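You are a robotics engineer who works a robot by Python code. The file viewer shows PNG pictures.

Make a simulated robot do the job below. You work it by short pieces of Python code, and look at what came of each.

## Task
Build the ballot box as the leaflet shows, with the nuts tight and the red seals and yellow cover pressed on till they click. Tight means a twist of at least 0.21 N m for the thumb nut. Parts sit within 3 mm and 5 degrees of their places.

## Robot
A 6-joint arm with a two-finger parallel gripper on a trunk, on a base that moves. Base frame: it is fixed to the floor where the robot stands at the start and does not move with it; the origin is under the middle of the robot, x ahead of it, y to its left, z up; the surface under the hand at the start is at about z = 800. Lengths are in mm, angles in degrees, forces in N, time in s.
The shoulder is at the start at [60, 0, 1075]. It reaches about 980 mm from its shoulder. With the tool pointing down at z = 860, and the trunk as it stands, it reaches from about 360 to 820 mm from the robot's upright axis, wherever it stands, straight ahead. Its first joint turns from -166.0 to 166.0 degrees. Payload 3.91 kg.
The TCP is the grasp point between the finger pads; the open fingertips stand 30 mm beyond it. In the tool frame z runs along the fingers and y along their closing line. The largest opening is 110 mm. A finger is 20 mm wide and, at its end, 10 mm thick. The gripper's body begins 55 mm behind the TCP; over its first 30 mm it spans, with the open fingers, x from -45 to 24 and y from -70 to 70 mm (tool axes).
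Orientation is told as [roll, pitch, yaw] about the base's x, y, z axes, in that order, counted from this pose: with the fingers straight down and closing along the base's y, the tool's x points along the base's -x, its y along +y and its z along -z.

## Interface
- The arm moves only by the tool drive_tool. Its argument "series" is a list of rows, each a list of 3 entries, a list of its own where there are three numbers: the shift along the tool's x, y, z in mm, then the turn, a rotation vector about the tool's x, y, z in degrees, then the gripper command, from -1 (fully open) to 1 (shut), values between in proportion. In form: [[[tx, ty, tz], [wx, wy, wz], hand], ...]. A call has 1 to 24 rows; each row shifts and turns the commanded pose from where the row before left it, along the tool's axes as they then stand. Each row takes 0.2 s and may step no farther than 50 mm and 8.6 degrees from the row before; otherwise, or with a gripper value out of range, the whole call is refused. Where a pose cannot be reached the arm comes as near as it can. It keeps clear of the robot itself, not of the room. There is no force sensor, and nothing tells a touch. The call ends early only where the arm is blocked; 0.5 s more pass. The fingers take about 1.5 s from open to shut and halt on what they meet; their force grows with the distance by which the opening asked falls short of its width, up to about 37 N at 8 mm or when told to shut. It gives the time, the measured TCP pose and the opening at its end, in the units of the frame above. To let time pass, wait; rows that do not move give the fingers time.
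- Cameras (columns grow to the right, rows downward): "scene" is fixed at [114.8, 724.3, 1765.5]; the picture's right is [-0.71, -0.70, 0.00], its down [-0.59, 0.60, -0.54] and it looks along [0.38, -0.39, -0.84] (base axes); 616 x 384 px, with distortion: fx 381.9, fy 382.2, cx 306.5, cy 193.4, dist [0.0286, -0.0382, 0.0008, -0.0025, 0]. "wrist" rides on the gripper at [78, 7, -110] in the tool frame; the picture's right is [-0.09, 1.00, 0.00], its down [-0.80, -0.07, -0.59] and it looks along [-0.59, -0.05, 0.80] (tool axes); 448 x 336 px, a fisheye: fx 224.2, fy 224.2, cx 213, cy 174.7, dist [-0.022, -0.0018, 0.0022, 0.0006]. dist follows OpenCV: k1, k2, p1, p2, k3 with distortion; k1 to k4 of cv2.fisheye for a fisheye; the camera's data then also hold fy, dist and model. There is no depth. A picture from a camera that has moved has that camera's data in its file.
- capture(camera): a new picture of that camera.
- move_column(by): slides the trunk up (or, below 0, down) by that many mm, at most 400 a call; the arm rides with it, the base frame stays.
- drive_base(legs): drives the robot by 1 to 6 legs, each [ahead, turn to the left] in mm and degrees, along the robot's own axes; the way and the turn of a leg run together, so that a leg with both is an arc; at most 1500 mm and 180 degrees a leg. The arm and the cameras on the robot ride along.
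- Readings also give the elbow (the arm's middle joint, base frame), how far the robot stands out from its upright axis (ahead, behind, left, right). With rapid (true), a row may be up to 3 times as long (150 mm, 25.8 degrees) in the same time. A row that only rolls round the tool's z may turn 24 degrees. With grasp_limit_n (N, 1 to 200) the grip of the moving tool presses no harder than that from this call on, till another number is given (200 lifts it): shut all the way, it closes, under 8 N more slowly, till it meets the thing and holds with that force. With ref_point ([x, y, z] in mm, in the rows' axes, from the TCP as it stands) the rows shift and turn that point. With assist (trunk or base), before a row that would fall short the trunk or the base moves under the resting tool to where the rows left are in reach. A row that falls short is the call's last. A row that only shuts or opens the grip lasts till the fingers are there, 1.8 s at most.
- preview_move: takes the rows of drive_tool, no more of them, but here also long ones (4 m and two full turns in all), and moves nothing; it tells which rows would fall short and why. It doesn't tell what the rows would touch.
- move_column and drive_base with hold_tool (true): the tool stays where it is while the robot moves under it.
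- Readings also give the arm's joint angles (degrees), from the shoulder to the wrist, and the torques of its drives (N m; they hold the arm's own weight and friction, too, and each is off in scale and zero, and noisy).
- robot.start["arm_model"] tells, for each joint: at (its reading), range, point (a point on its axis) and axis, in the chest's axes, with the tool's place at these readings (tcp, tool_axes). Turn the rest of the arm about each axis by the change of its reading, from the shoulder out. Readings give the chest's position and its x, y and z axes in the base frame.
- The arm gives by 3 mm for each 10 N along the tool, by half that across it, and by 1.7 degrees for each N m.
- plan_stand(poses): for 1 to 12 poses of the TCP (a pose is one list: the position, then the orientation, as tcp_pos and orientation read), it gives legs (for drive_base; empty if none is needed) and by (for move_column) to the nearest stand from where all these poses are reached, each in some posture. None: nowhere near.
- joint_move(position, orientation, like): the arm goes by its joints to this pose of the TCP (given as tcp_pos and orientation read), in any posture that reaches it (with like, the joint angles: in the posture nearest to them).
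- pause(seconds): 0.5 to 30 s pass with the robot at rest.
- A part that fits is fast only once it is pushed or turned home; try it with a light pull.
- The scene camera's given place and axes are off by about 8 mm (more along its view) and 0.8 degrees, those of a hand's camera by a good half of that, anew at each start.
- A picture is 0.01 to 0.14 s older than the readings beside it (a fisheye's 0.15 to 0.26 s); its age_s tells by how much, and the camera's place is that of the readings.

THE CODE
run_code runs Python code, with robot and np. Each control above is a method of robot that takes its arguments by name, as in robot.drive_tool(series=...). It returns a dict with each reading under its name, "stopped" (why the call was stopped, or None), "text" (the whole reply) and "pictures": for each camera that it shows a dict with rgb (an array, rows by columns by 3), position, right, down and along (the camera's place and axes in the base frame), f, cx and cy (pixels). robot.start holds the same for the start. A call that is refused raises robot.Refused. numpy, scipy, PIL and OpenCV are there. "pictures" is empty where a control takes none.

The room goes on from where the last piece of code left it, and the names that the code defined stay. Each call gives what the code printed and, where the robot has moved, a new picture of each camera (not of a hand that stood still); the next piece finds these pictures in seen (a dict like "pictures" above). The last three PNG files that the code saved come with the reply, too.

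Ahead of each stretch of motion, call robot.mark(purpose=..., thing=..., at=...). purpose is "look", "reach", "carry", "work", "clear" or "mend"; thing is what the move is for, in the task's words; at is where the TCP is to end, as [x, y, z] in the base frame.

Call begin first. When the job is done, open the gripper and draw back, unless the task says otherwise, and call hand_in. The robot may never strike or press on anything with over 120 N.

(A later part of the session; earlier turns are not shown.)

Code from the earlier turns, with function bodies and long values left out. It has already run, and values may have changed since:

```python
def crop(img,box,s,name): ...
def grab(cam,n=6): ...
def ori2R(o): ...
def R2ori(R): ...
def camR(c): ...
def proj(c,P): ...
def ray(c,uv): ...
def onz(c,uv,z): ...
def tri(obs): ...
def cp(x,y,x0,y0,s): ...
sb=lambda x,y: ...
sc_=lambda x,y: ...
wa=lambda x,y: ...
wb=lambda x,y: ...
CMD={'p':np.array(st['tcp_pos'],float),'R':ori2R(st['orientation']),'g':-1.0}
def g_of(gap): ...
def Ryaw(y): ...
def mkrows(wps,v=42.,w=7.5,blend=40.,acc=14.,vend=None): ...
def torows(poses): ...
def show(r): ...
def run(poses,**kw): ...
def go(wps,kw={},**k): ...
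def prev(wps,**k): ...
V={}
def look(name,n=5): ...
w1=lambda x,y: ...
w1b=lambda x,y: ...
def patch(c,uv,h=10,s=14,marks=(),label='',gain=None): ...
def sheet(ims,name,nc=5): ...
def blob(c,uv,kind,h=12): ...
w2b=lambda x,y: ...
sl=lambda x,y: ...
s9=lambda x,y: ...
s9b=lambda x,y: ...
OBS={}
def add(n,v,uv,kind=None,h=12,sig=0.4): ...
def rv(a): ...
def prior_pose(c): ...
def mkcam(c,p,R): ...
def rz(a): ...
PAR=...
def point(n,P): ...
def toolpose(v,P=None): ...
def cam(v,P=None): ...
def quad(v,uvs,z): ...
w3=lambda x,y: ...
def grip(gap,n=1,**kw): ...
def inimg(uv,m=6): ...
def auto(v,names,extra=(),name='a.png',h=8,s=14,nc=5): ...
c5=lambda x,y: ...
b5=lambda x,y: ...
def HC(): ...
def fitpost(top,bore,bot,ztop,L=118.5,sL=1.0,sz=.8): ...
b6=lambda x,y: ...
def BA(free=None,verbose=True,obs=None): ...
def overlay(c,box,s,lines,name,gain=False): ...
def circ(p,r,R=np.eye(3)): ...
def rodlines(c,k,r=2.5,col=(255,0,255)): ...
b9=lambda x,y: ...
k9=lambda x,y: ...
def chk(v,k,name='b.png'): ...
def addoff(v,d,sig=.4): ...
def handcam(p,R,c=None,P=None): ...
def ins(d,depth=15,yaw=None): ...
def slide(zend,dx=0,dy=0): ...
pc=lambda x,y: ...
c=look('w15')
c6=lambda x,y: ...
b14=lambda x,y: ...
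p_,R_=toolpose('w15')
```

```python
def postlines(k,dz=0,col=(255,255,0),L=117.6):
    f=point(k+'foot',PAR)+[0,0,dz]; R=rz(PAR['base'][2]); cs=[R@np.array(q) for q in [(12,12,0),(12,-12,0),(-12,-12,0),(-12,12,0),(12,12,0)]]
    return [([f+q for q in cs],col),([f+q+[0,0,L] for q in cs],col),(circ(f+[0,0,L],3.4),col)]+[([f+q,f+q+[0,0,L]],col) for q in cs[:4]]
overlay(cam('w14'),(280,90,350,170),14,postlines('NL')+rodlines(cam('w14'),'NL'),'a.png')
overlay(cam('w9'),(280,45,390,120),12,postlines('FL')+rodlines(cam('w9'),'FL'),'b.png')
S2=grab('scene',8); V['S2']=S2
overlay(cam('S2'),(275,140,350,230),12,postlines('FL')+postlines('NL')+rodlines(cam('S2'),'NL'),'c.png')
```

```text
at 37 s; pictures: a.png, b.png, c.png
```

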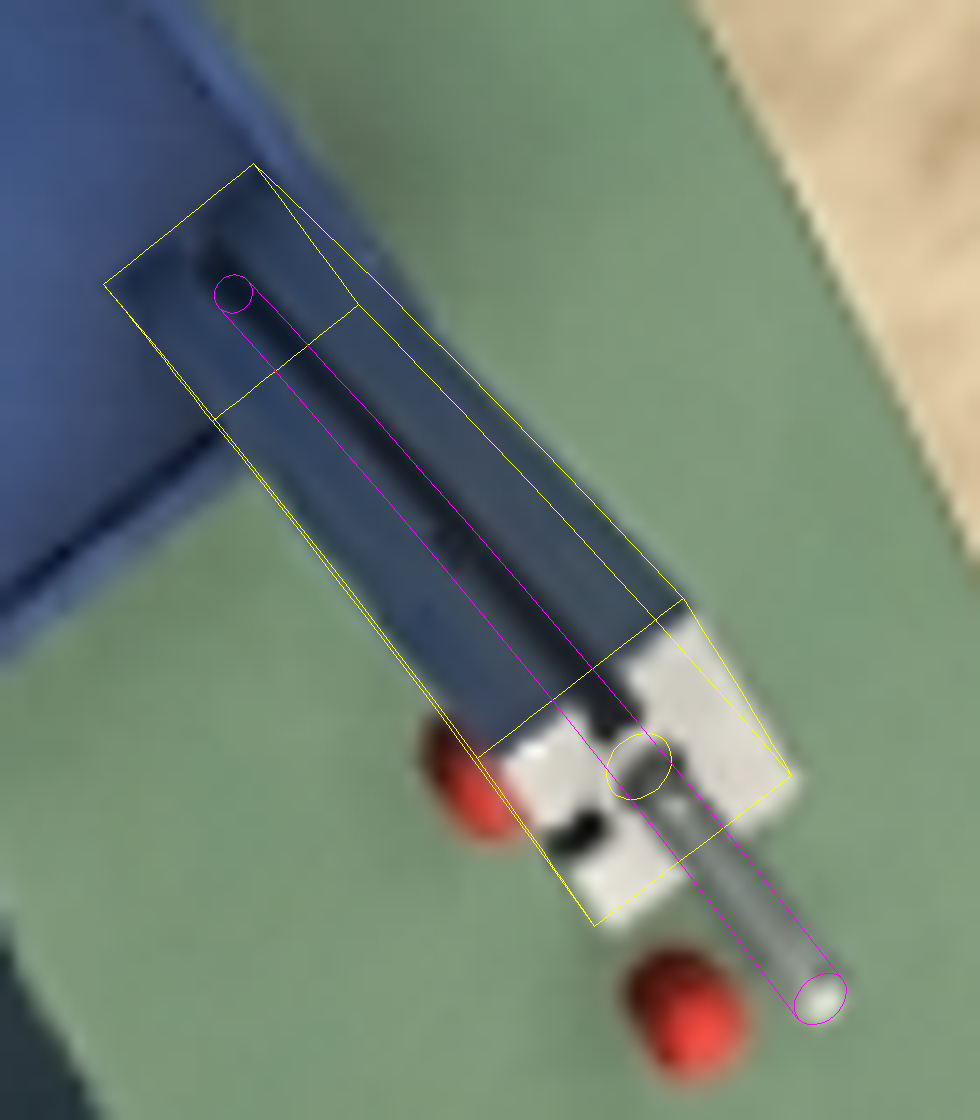

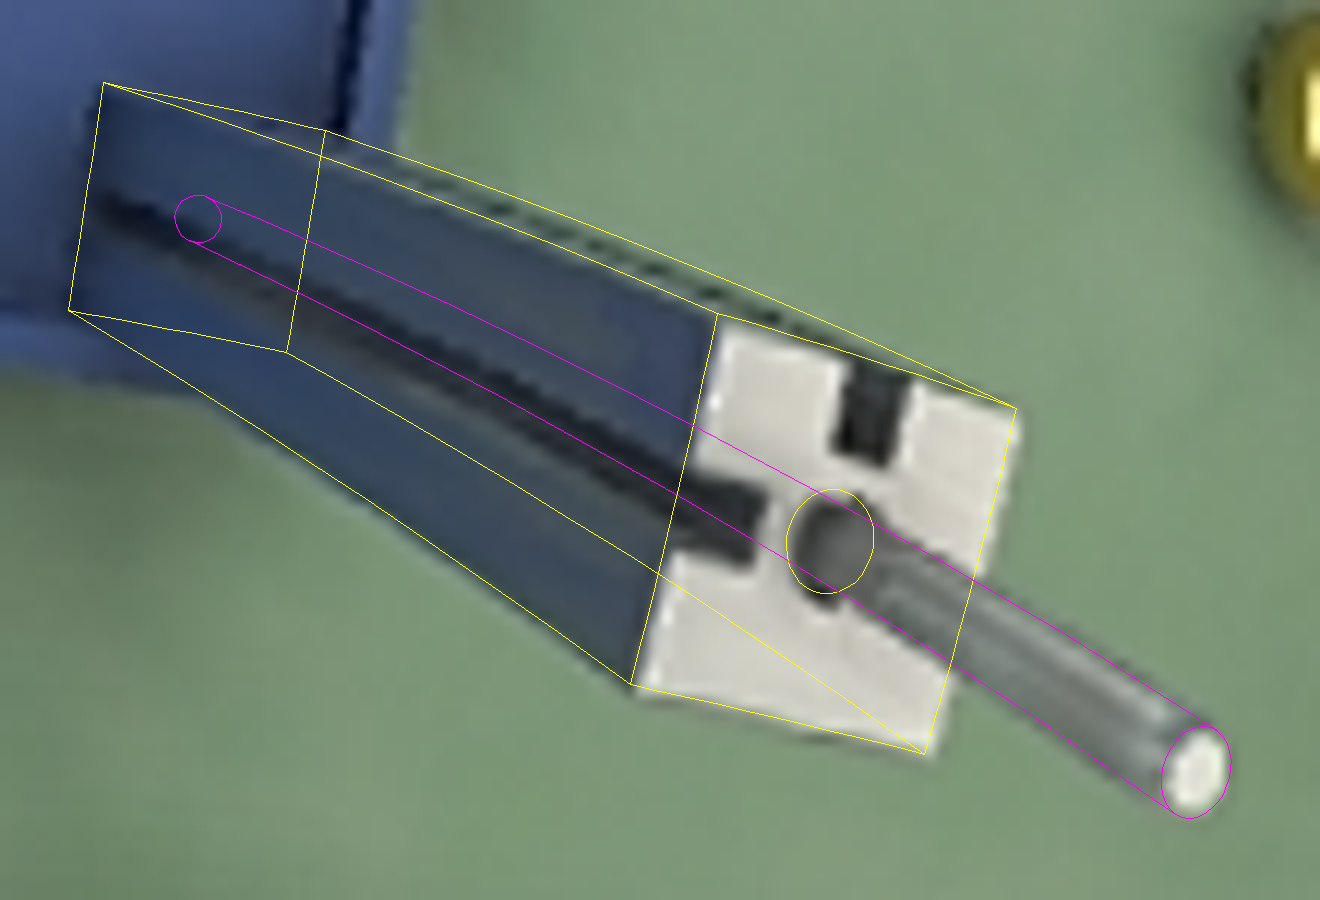

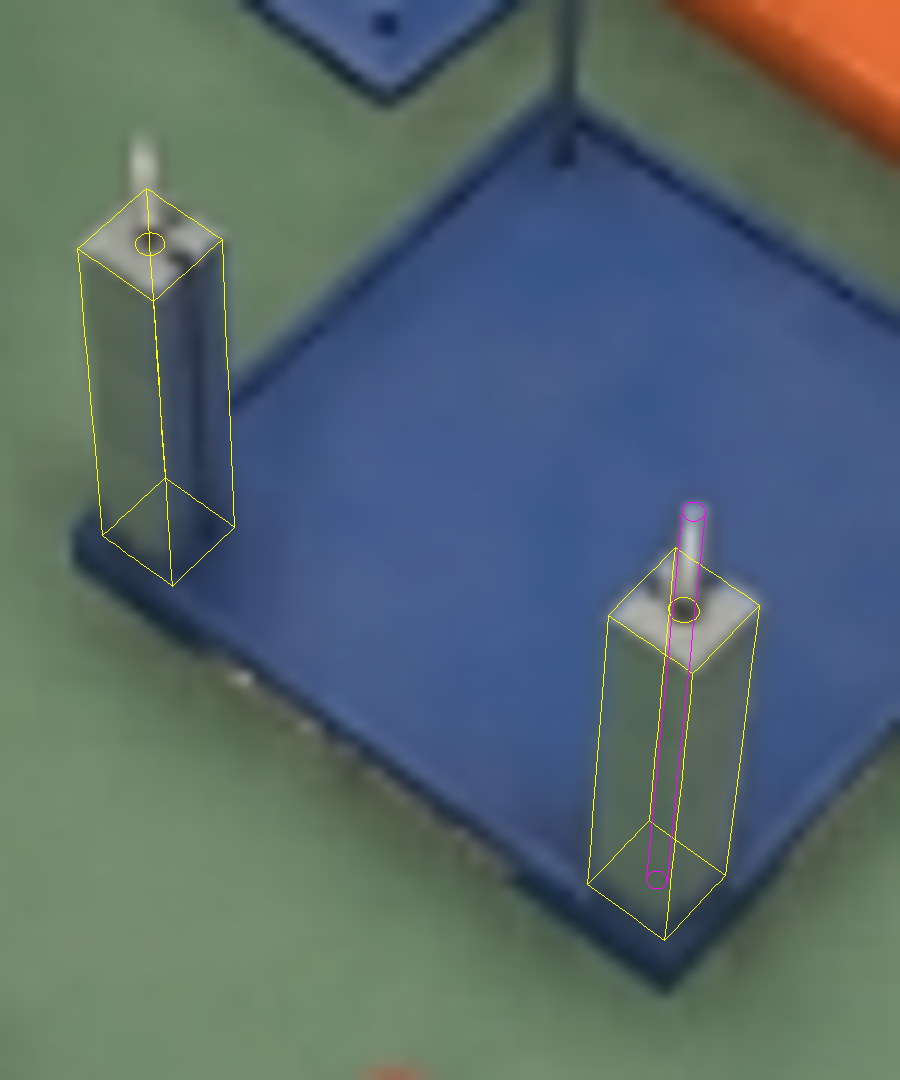

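```python
P_,e_=tri([(cam('w1'),w1(272,333)),(cam('w14'),w2b(700,68)),(cam('w0'),wb(226,129))]); print(P_,e_,rz(-PAR['base'][2])@(P_-np.r_[PAR['base'][:2],PAR['base'][5]]))
P_,e_=tri([(cam('w9'),w3(90,192)),(cam('w14'),w2b(439,333)),(cam('w1'),w1(428,863)),(cam('w5'),c5(875,165))]); print(P_,e_,rz(-PAR['base'][2])@(P_-np.r_[PAR['base'][:2],PAR['base'][5]]))
go([((726.0,-161.7,911.5),17.6,44)],v=25)
grip(0)
c=look('w16'); crop(c['rgb'],(170,70,250,195),9,'a.png')
```

```text
[463.12  97.92 809.65] [array([ 0.03, -0.34]), array([-0.99, -0.41]), array([ 0.63, -0.06])] [-98.02 -97.8   -3.35]
[657.65 114.38 818.43] [array([ 0.39, -0.66]), array([-0.45, -0.08]), array([0.12, 0.1 ]), array([0.05, 0.08])] [ 97.19 -96.78   5.43]
t 38.1 tcp [725.6, -160.1, 909.5] [0.3, 0.0, 17.8] gap 44.3 err [-0.4  1.6 -2. ] [0.29 0.09 0.2 ] stop None 
   q [13.6, 55.0, 0.0, 66.2, 0.3, 59.0, -31.5] tq [-0.12, -26.18, -0.24, -9.28, -0.01, 0.17, 0.05]
t 40.0 tcp [725.5, -160.2, 909.3] [0.3, 0.0, 17.8] gap 24.0 err [-0.5  1.5 -2.2] [0.29 0.09 0.2 ] stop None 
   q [13.6, 54.9, 0.0, 66.3, 0.3, 58.9, -31.5] tq [-0.29, -27.32, -0.16, -9.75, -0.02, 0.15, 0.06]
w16 cam in tool [  77.19    5.82 -109.27]
at 40 s; pictures: scene, wrist, a.png
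```

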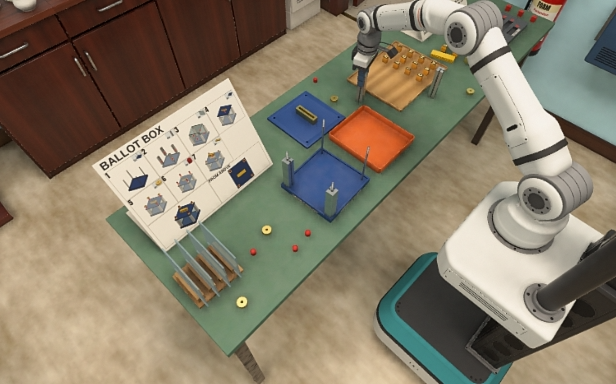

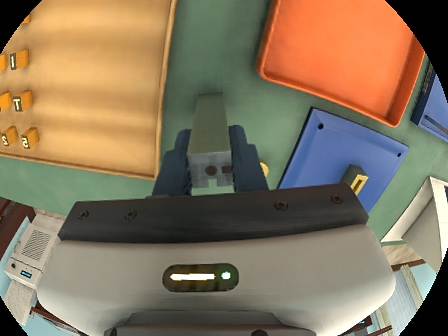

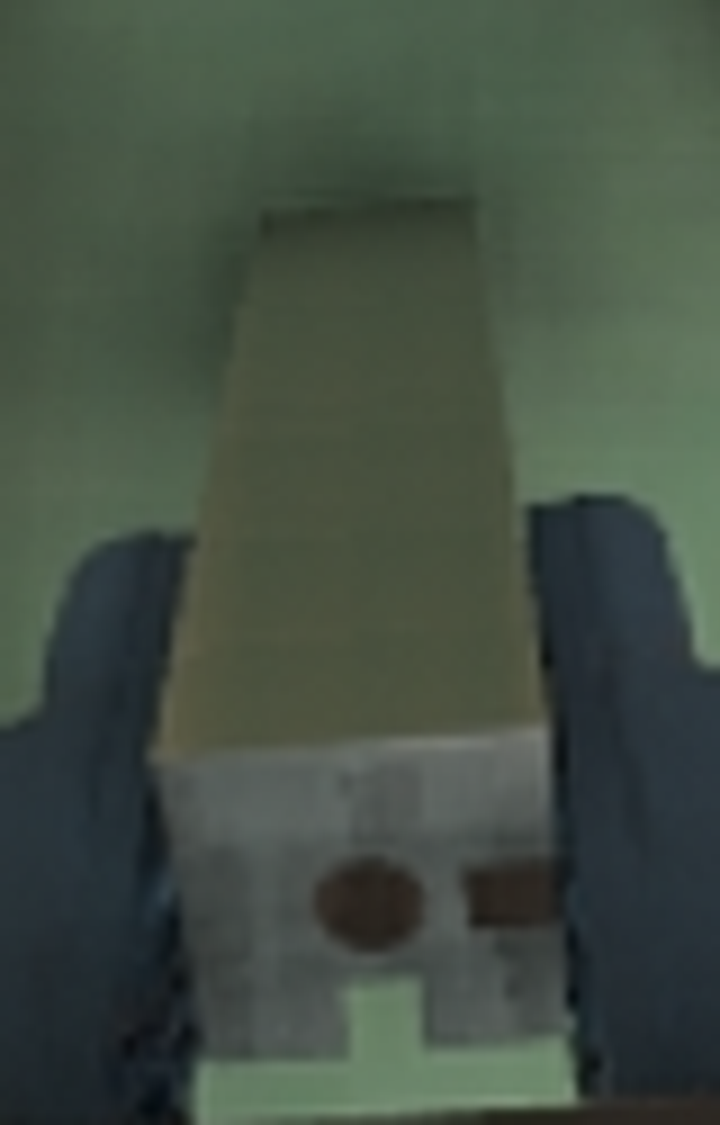

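```python
mouth,px=fitpost([k9(157,756),k9(550,724),k9(568,1040),k9(203,1065)],k9(371,904),[k9(261,215),k9(476,200)],-6.9,117.6)
NR=point('NRtop',PAR); T=NR-Ryaw(4.55)@mouth; print(NR,T)
robot.mark(purpose='carry',thing='corner post',at=[T[0],T[1],924])
r=go([((726,-161.7,1000),16),((590,10,1104),9),((T[0],T[1],1104),4.55),((T[0],T[1],T[2]+6),4.55)],blend=45)
c=look('w17'); crop(c['rgb'],(170,70,250,195),9,'c.png')
auto('w17',['seal1','seal2','seal3','nut1','nut4','lidNR','lidNL'],['NLtop','FRtop','FRfoot','NRfoot','FLtop'])
chk('w17','NR')
```

```text
post [  1.37   0.04  -7.6   -0.01   0.24   0.42 117.63] res [-0.27  0.19  0.18  0.35 -0.2  -0.35  0.74 -0.42 -0.07 -0.01  0.09  0.19 -0.08 -0.16] 
 mouth [  1.85   0.06 110.03]
[479.7  117.12 968.55] [ 481.55  117.21 1078.58]
t 43.3 tcp [479.5, 118.1, 1086.4] [0.1, 0.2, 4.6] gap 24.0 err [-2.05  0.89  1.82] [0.08 0.21 0.05] stop None 
   q [-15.6, 9.9, 0.0, 113.3, 0.2, 56.8, 10.9] tq [0.1, -14.21, -0.23, -9.33, -0.03, 0.02, -0.04]
w17 cam in tool [  77.14    6.26 -108.22]
nut4 out
tool [ 480.51  117.52 1085.22] [0.05 0.12 4.56] mouth [478.42 117.51 975.19] rod [479.7  117.12 968.55] d [ 1.28 -0.39 -6.64]
at 43 s; pictures: scene, wrist, c.png, a.png, b.png
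```

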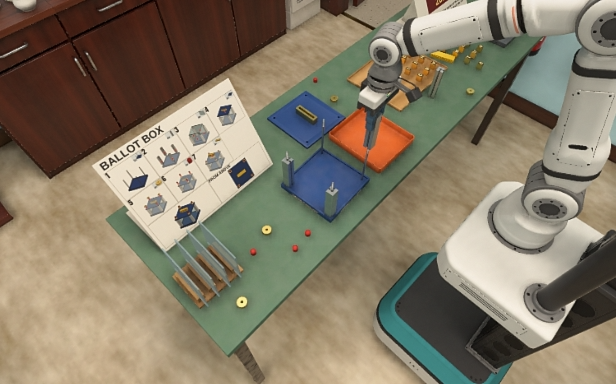

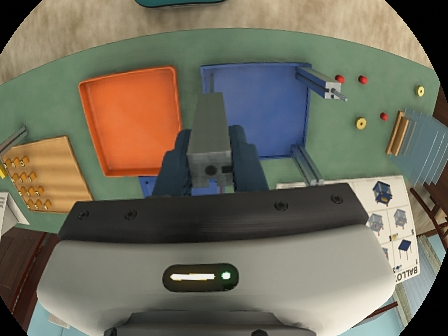

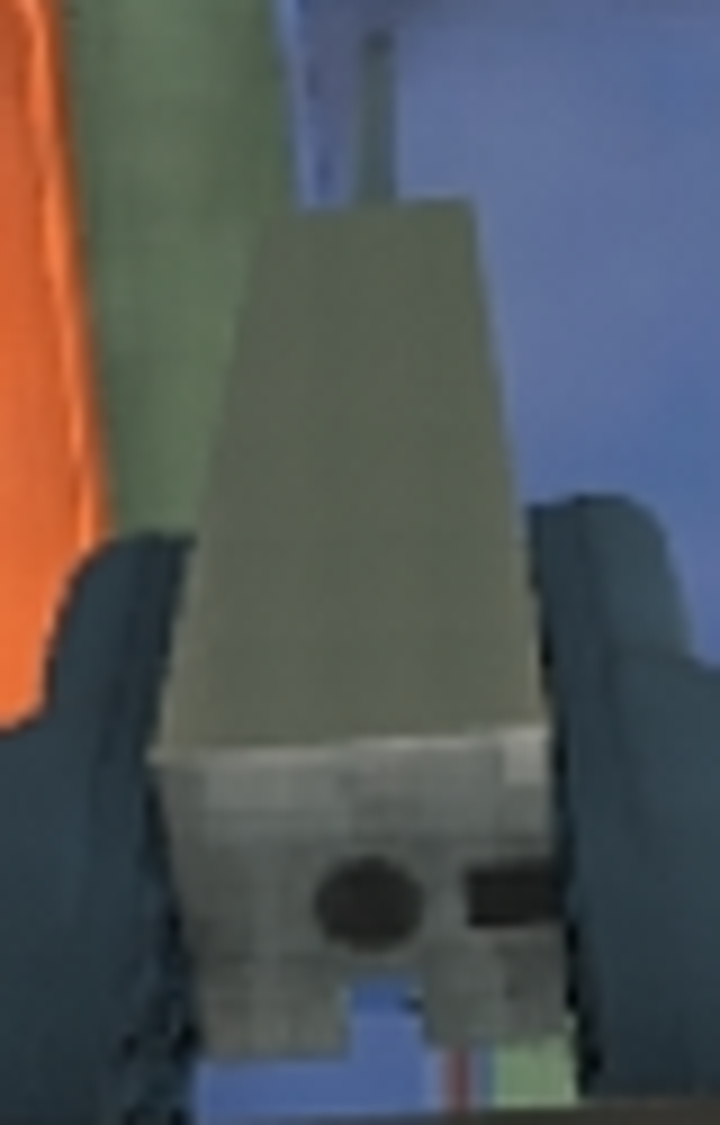

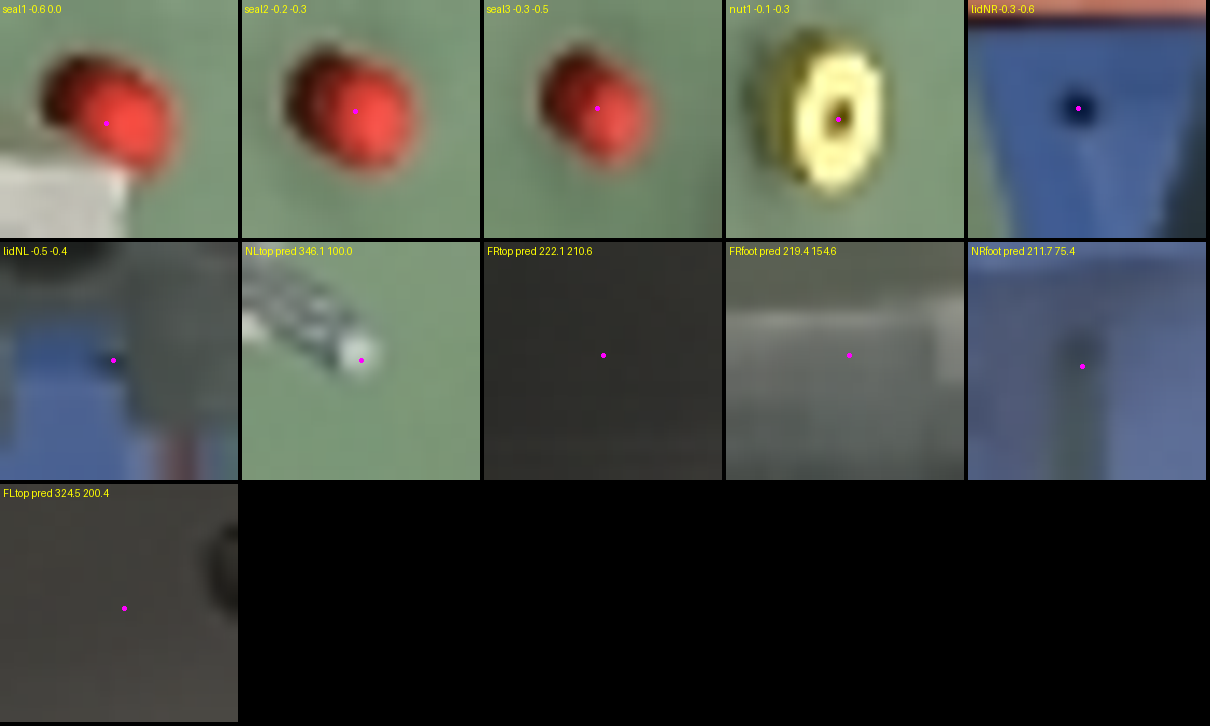

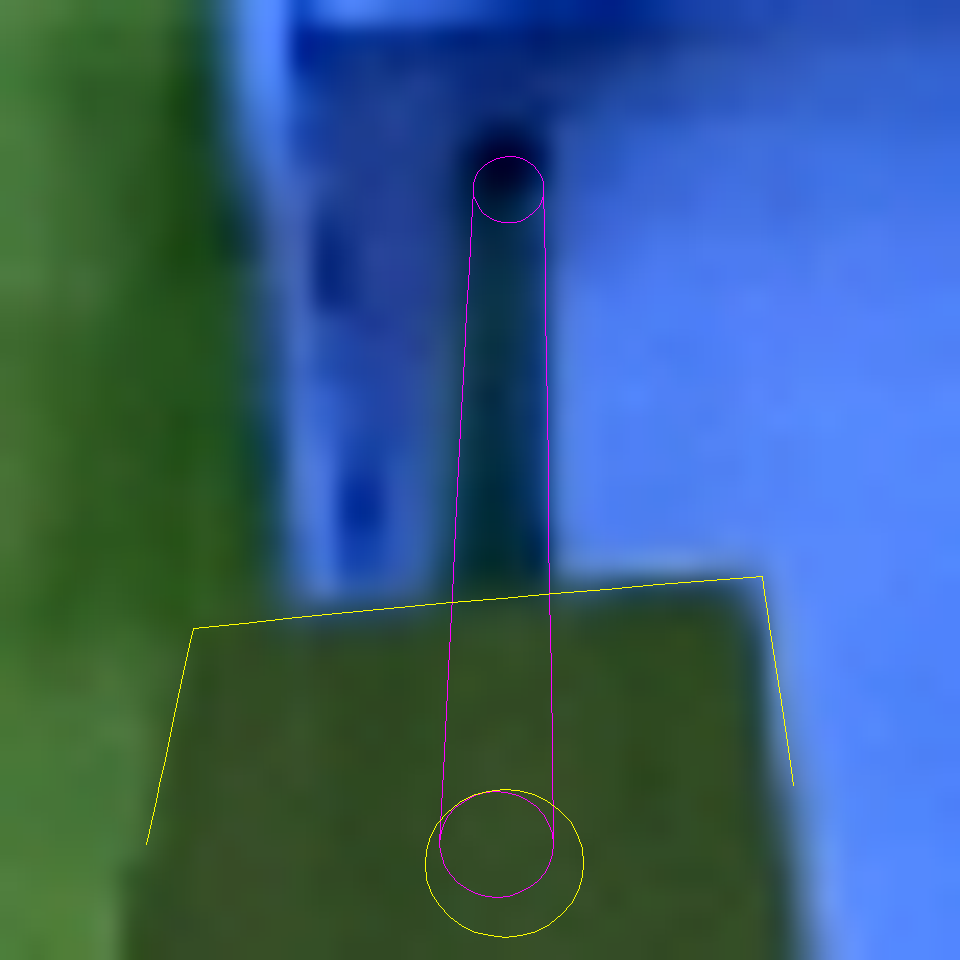

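```python
del OBS[('seal1','w17')],OBS[('lidNL','w17')]
addoff('w17',{'NLtop':(-.25,-.45)},.25); addoff('w17',{'NRfoot':(-.1,-.9)},.3)
BA(verbose=['he','base','v_w17'])
mouth,px=fitpost([k9(157,756),k9(550,724),k9(568,1040),k9(203,1065)],k9(371,904),[k9(261,215),k9(476,200)],-6.9,117.6)
d=chk('w17','NR')
overlay(cam('w17'),(285,55,355,110),16,postlines('NL')+rodlines(cam('w17'),'NL'),'a.png');
```

```text
cost 57.62847097343632 399
he [-3.1   1.15 -1.83 -0.13  0.05  0.33] +- [0.45 0.23 1.79 0.16 0.14 0.13]
base [553.04 203.15   4.52  79.99  79.97 812.95 968.53] +- [0.32 0.26 0.09 0.1  0.1  1.91 1.81]
v_w17 [ 0.44  0.13  0.28  0.03 -0.1   0.07] +- [0.41 0.41 0.43 0.06 0.08 0.09]
{('FRfoot', 'S0'): [-0.3, 0.9], ('NLfoot', 'w2'): [-0.1, 0.6], ('FLtop', 'w11'): [0.0, -0.7]}
post [  1.4    0.04  -7.61  -0.01   0.21   0.41 117.63] res [-0.27  0.19  0.17  0.35 -0.2  -0.35  0.74 -0.43 -0.07 -0.01  0.09  0.19 -0.08 -0.16] 
 mouth [  1.83   0.07 110.02]
tool [ 480.95  117.65 1085.5 ] [0.08 0.02 4.62] mouth [479.06 117.71 975.48] rod [479.6  117.12 968.53] d [ 0.54 -0.59 -6.95]
at 43 s; pictures: b.png, a.png
```

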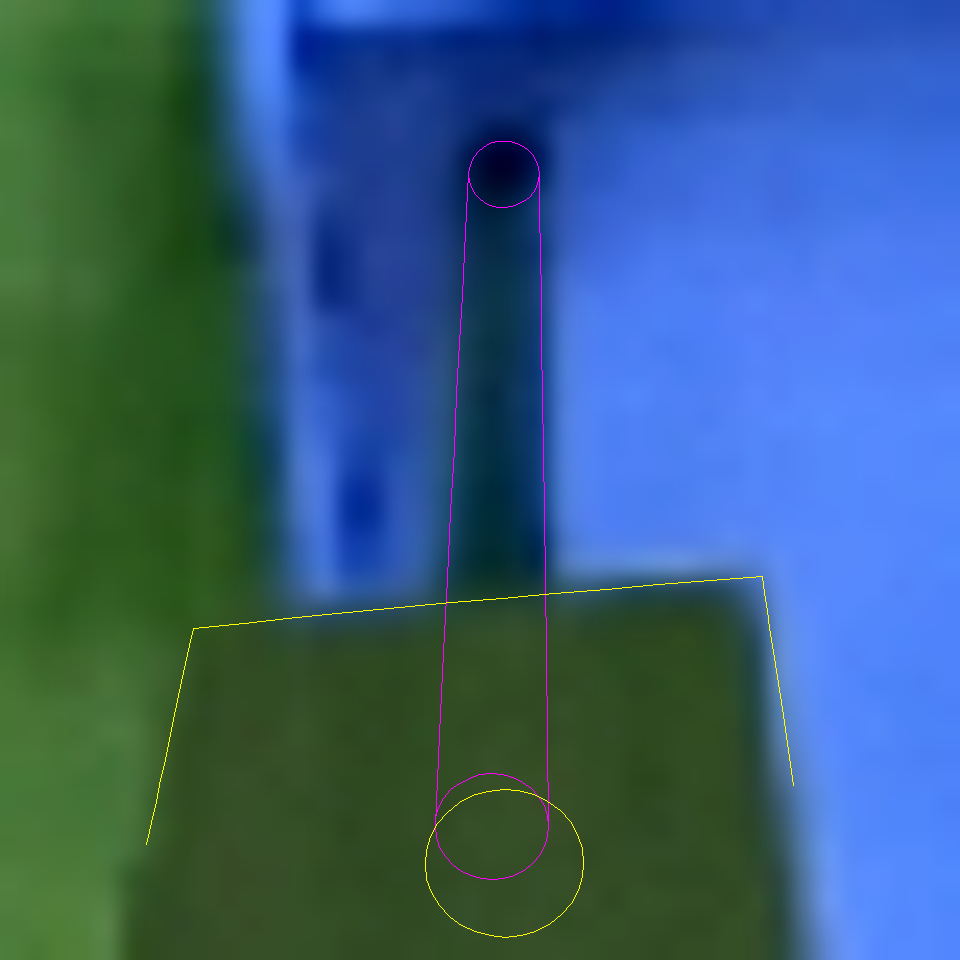

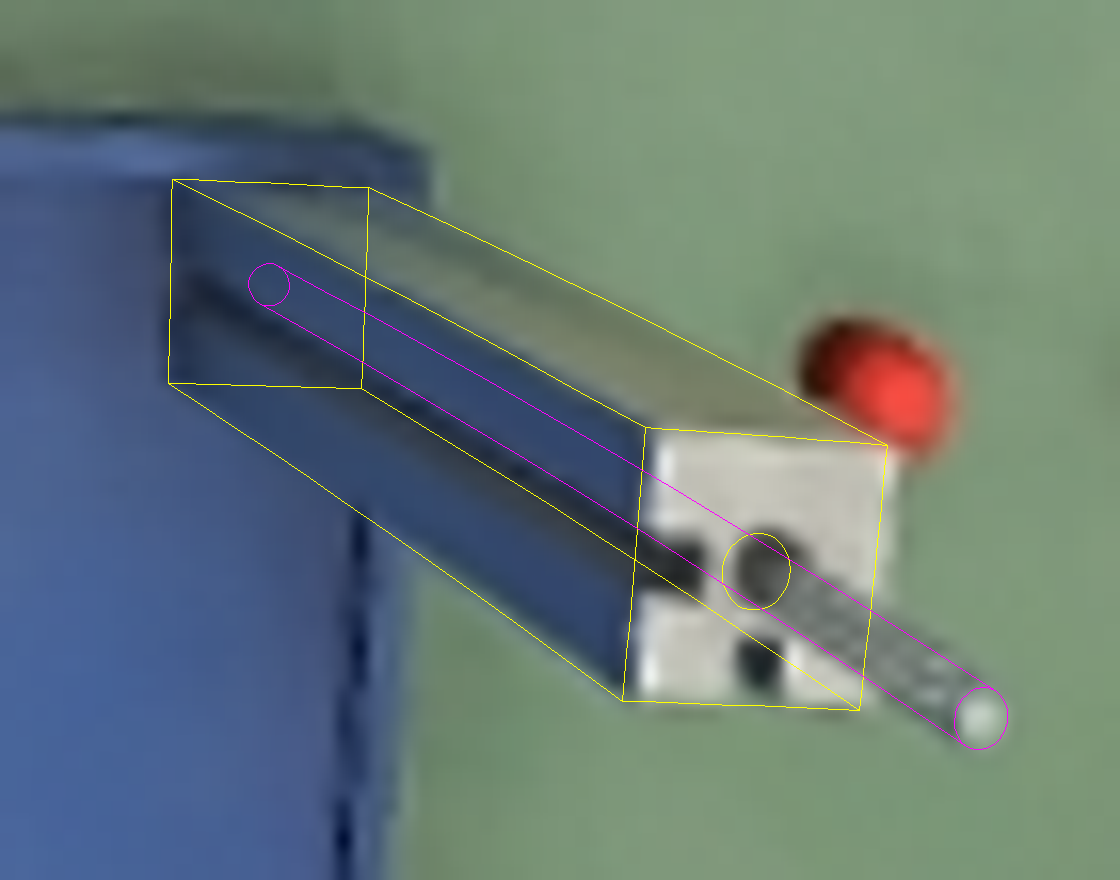

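```python
ins((0.4,-0.5),17)
c=look('w18',3); crop(c['rgb'],(170,70,250,195),9,'b.png')
```

```text
t 44.7 tcp [480.9, 117.7, 1069.8] [0.1, 0.2, 4.6] gap 24.0 err [-1.05  0.99  1.22] [0.08 0.21 0.05] stop None 
   q [-15.6, 11.2, 0.0, 114.5, 0.1, 54.3, 10.9] tq [-0.49, -14.04, -0.16, -9.13, 0.03, 0.07, 0.01]
w18 cam in tool [  77.68    7.01 -108.62]
at 45 s; pictures: scene, wrist, b.png
```

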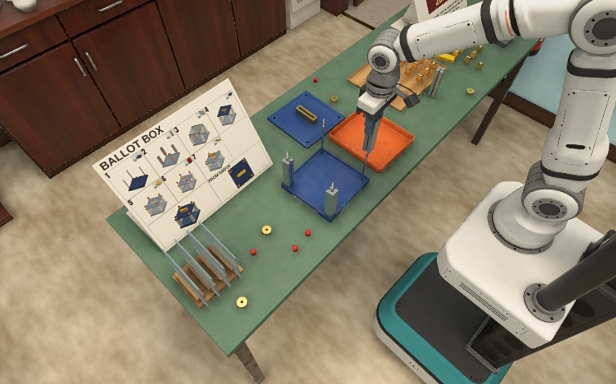

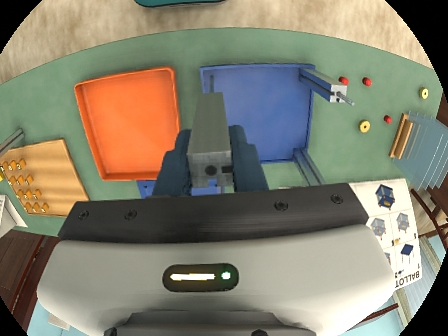

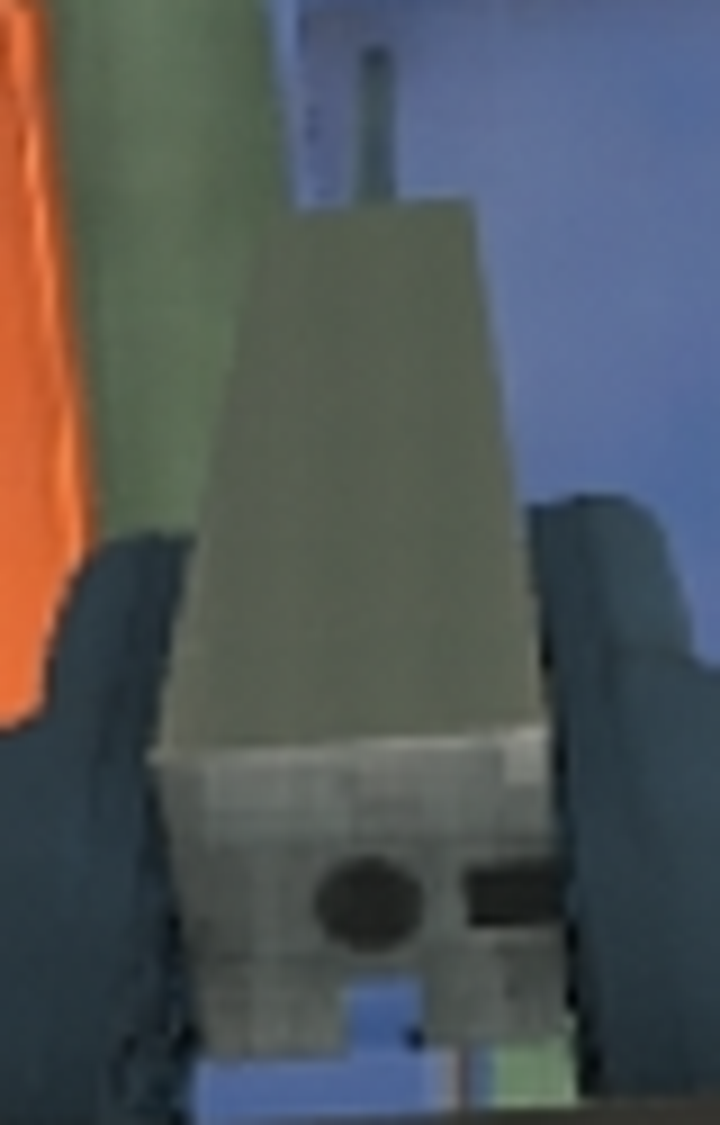

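```python
slide(921.8,-0.3,0)
c=look('w19',3); crop(c['rgb'],(150,50,290,190),7,'b.png')
D=onz(cam('w0'),wa(312,592),916.5); print(D)
sheet([patch(V[v],proj(cam(v),D)[0],10,24,[proj(cam(v),D)[0]],v) for v in ['w0','S2']],'a.png',3); print([proj(cam(v),D)[0] for v in ['w0','S2']])
```

```text
t 47.5 tcp [481.3, 117.8, 923.4] [0.1, 0.1, 4.6] gap 24.0 err [-0.35  1.09  1.6 ] [0.09 0.11 0.05] stop None 
   q [-15.5, 25.5, 0.0, 121.8, 0.2, 32.7, 10.7] tq [0.43, -14.36, -0.17, -6.9, -0.2, -0.8, -0.01]
w19 cam in tool [  77.01    6.77 -108.95]
[ 549.15 -363.11  916.5 ]
[array([ 56.32, 167.23]), array([440.17,  69.62])]
at 48 s; pictures: scene, wrist, b.png, a.png
```

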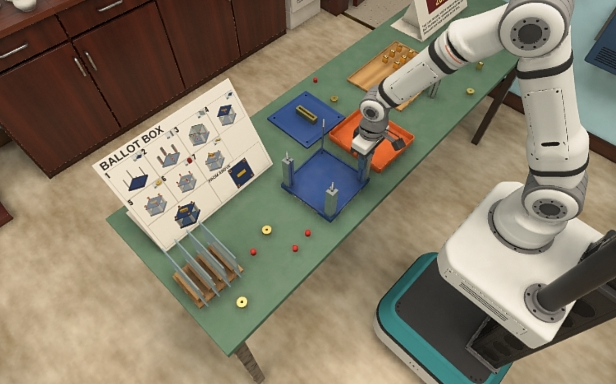

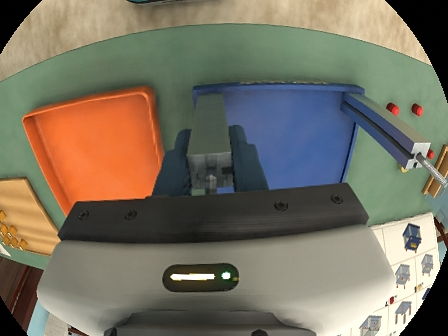

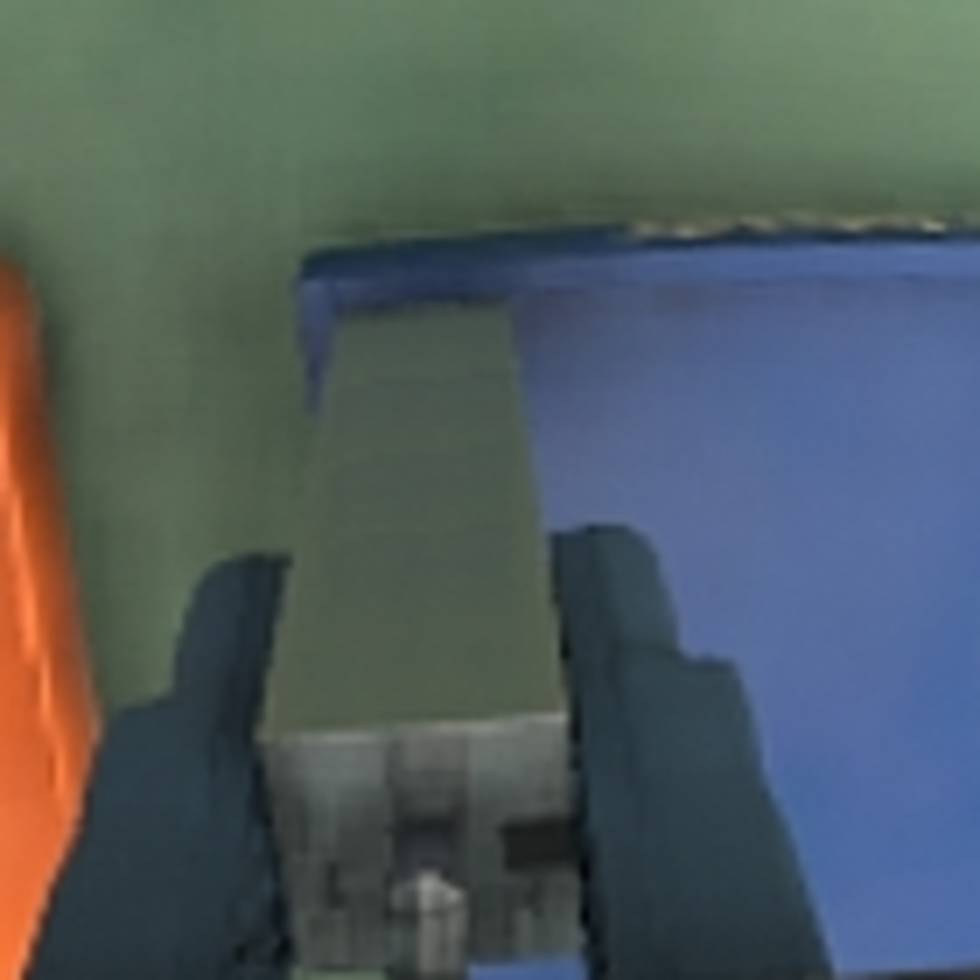

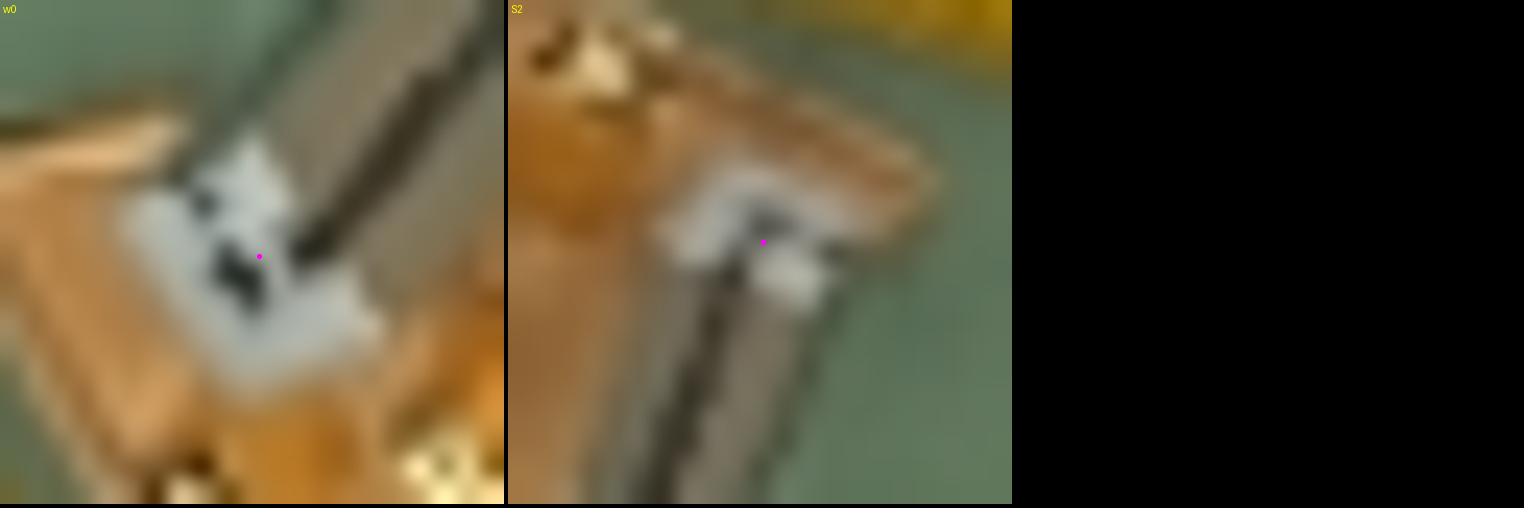

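```python
pd=lambda x,y:cp(x,y,46,157,24)
cD,yD=quad('w0',[pd(252,128),pd(392,330),pd(250,408),pd(112,205)],916.5)
robot.mark(purpose='clear',thing='corner post',at=[481,117,1015])
grip(46)
robot.mark(purpose='reach',thing='corner post',at=[cD[0],cD[1],912])
r=go([((481.6,117,1030),4.55,46),((cD[0]-8,cD[1]+60,1010),yD,48),((cD[0],cD[1],995),yD,48),((cD[0],cD[1],962),yD,48)],blend=30)
c=look('w20'); crop(c['rgb'],(130,40,300,210),6,'c.png'); crop(c['rgb'],(0,0,224,230),4,'a.png')
```

```text
centre [ 550.29 -365.12  916.5 ] sides [24.4  23.79 25.05 24.54] ang [13.48 13.51 15.18 12.  ] 13.543474304252257
t 48.5 tcp [483.1, 117.5, 923.1] [0.2, 0.0, 4.7] gap 45.8 err [1.45 0.79 1.3 ] [0.2  0.02 0.15] stop None 
   q [-15.5, 25.7, 0.0, 121.7, 0.2, 32.6, 10.7] tq [-0.1, -16.98, 0.01, -6.25, 0.01, 0.16, 0.04]
t 52.7 tcp [549.8, -366.0, 962.8] [0.1, -0.3, 13.5] gap 46.8 err [-0.49 -0.88  0.8 ] [ 0.17 -0.27 -0.04] stop None 
   q [36.7, 40.5, 0.0, 85.3, 0.3, 54.2, -50.4] tq [-0.26, -23.61, 0.37, -8.22, -0.02, 0.01, 0.0]
w20 cam in tool [  76.21    7.62 -110.59]
at 53 s; pictures: scene, wrist, c.png, a.png
```

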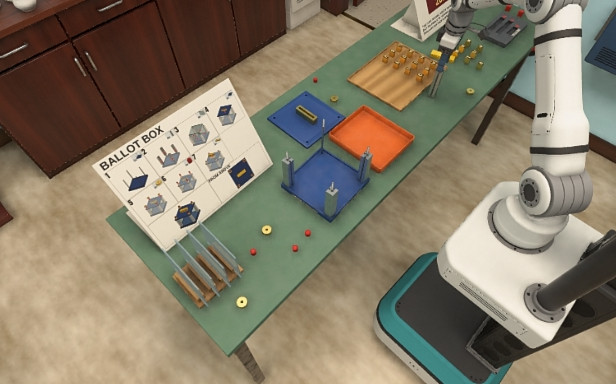

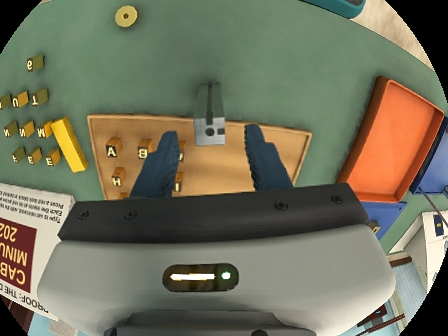

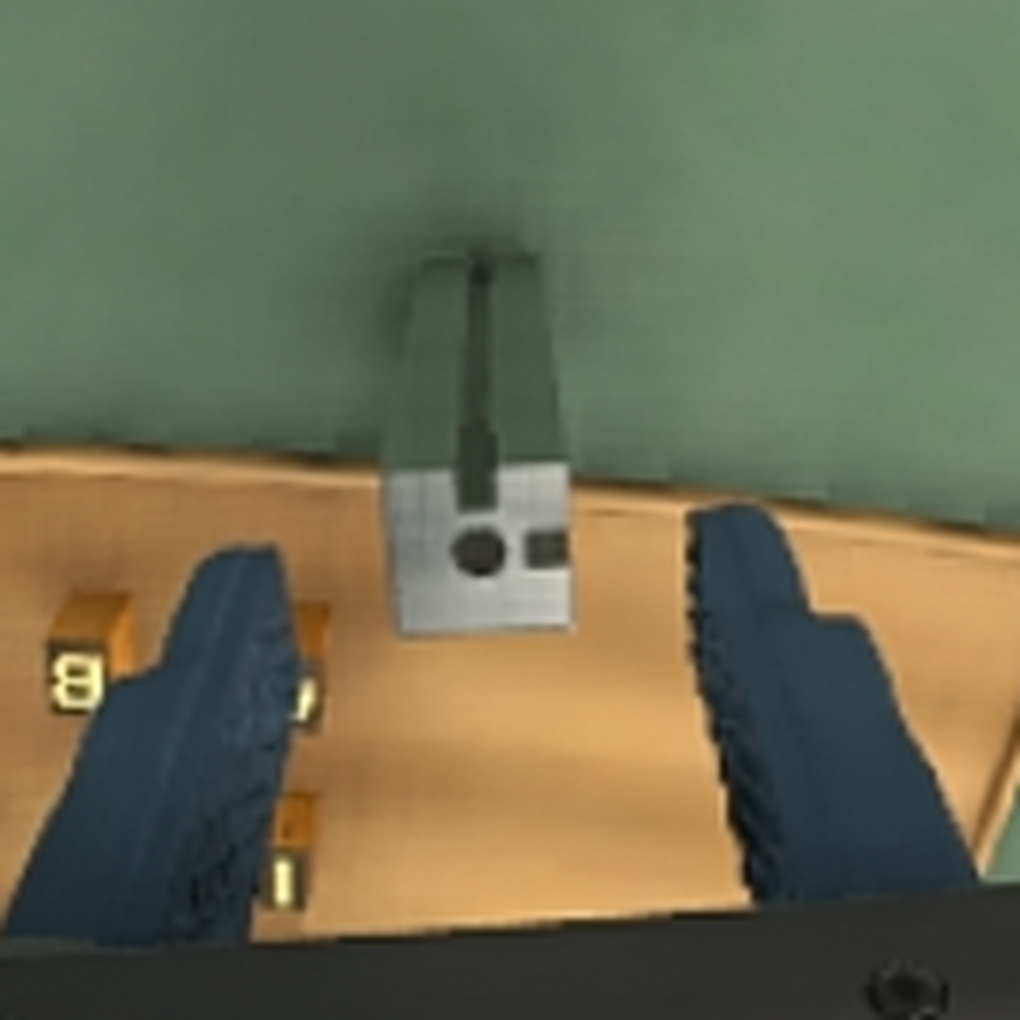

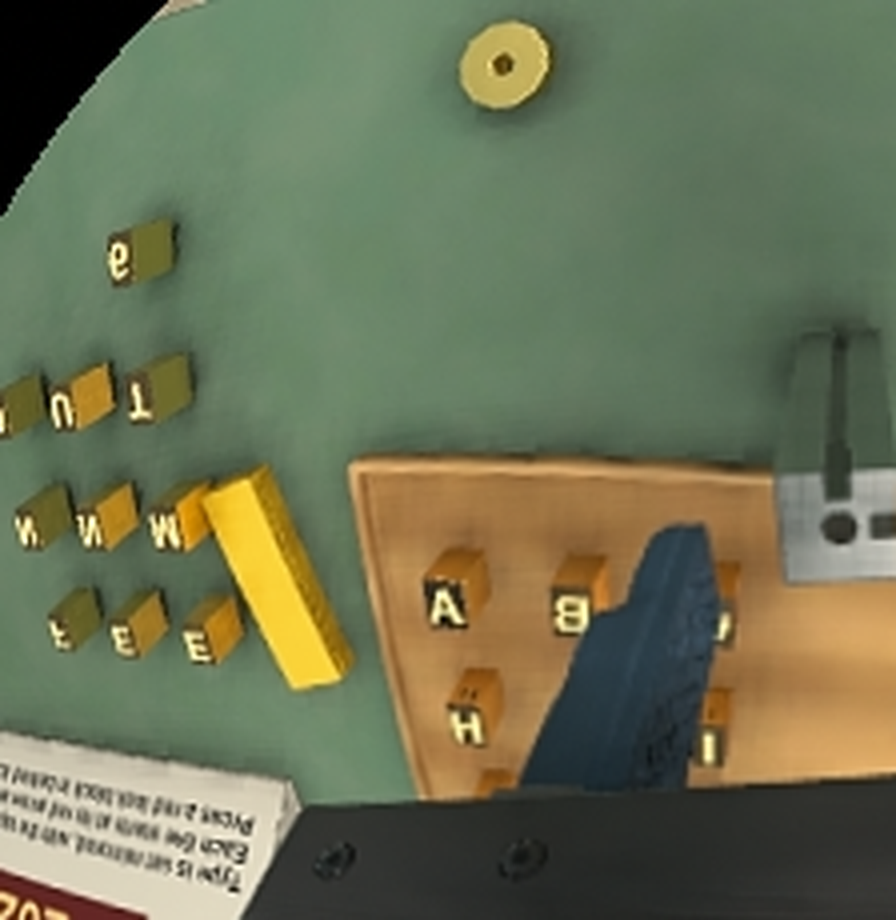

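```python
cD,yD=quad('w20',[c6(385,472),c6(571,462),c6(574,627),c6(399,636)],916.5)
p_,R_=toolpose('w20'); dd=cD-p_; print(p_,R2ori(R_),dd)
go([((CMD['p'][0]+dd[0],CMD['p'][1]+dd[1],911.5),yD,42)],v=25)
grip(0)
c=look('w21'); crop(c['rgb'],(170,70,250,195),9,'a.png')
```

```text
centre [ 550.62 -366.4   916.5 ] sides [23.89 23.39 23.84 23.49] ang [10.24 11.18 10.48 11.29] 10.795557723465997
[ 550.37 -365.42  962.64] [ 0.08 -0.13 13.47] [  0.25  -0.98 -46.14]
t 53.9 tcp [552.7, -365.3, 915.1] [0.2, 0.0, 10.8] gap 41.9 err [2.15 0.79 3.6 ] [0.2  0.04 0.  ] stop None 
   q [36.8, 44.8, 0.0, 85.9, 0.3, 49.5, -47.8] tq [-0.19, -24.29, 0.19, -7.83, -0.03, 0.02, 0.08]
t 55.5 tcp [552.6, -364.9, 914.6] [0.1, 0.0, 10.8] gap 24.0 err [2.05 1.19 3.1 ] [0.1  0.02 0.  ] stop None 
   q [36.7, 44.8, 0.0, 86.0, 0.2, 49.4, -47.7] tq [-0.21, -23.41, 0.26, -7.86, 0.06, 0.18, 0.04]
w21 cam in tool [  78.44    5.79 -109.09]
at 56 s; pictures: scene, wrist, a.png
```

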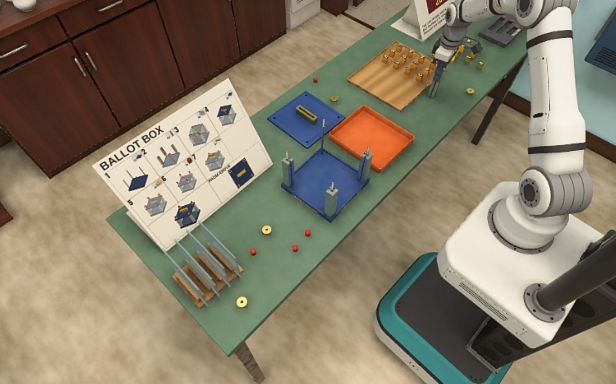

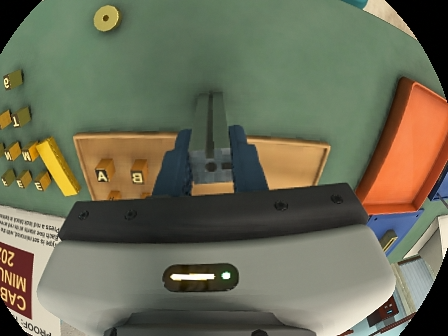

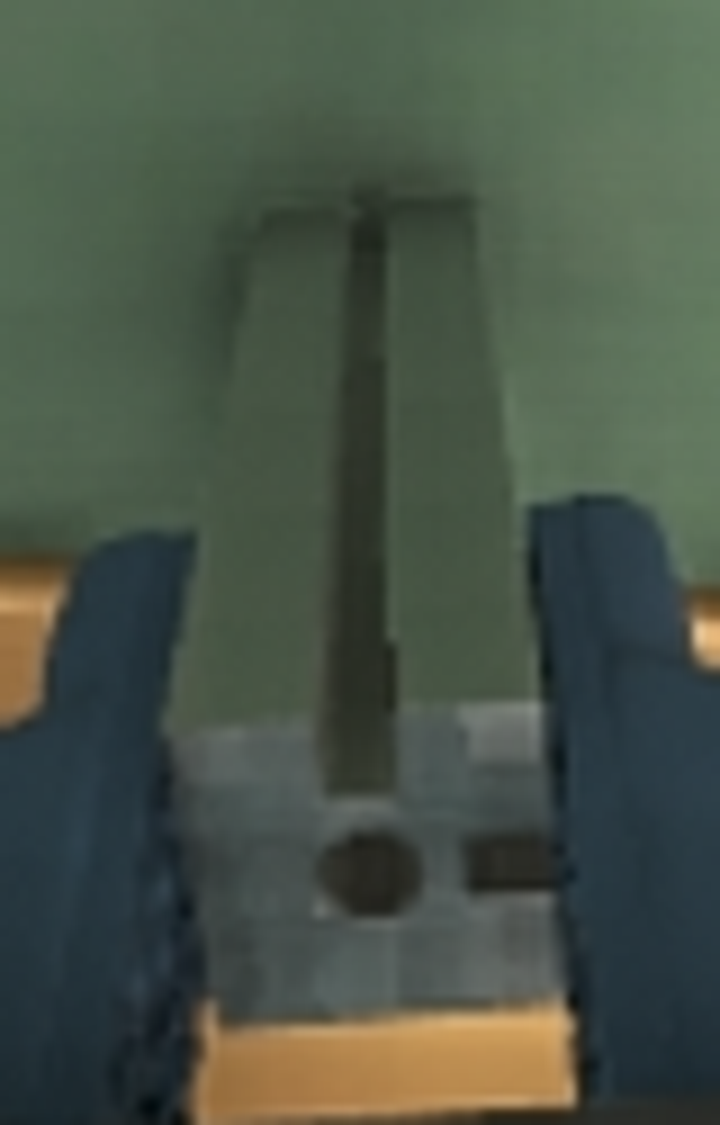

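```python
PD=([k9(167,729),k9(545,700),k9(563,1003),k9(214,1030)],k9(372,873),[k9(262,211),k9(475,198)],-2.8,117.6)
mouth,px=fitpost(*PD)
FR=point('FRtop',PAR); T=FR-Ryaw(4.55)@mouth; print(FR,T)
robot.mark(purpose='carry',thing='corner post',at=[T[0],T[1],927])
r=go([((CMD['p'][0],CMD['p'][1],1000),10),((610,-30,1110),6),((T[0],T[1],1110),4.55),((T[0],T[1],T[2]+6),4.55)],blend=45)
c=look('w22'); crop(c['rgb'],(170,70,250,195),9,'c.png')
auto('w22',['nut2','seal3','lidNR','lidFR'],['FLtop','FRfoot','NLtop','leafBR','nut3'])
chk('w22','FR')
```

```text
post [  0.62   0.04  -3.02   0.05   0.19   0.43 117.37] res [-0.37  0.15  0.24  0.05 -0.12  0.05  0.2  -0.28  0.   -0.01  0.21  0.27 -0.18 -0.26] 
 mouth [  1.01  -0.05 114.35]
[639.09 129.74 968.53] [ 640.1   129.87 1082.89]
t 59.7 tcp [642.7, 129.6, 1089.4] [0.0, 0.2, 4.6] gap 24.0 err [ 2.6  -0.27  0.51] [-0.02  0.2   0.05] stop None 
   q [-12.5, 31.2, 0.0, 80.7, -0.1, 68.2, 8.0] tq [0.03, -22.32, -0.29, -9.95, 0.03, 0.11, -0.01]
w22 cam in tool [  77.03    6.27 -110.13]
tool [ 642.26  129.4  1089.33] [-0.04  0.09  4.58] mouth [641.08 129.17 974.98] rod [639.09 129.74 968.53] d [-1.99  0.57 -6.45]
at 60 s; pictures: scene, wrist, c.png, a.png, b.png
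```

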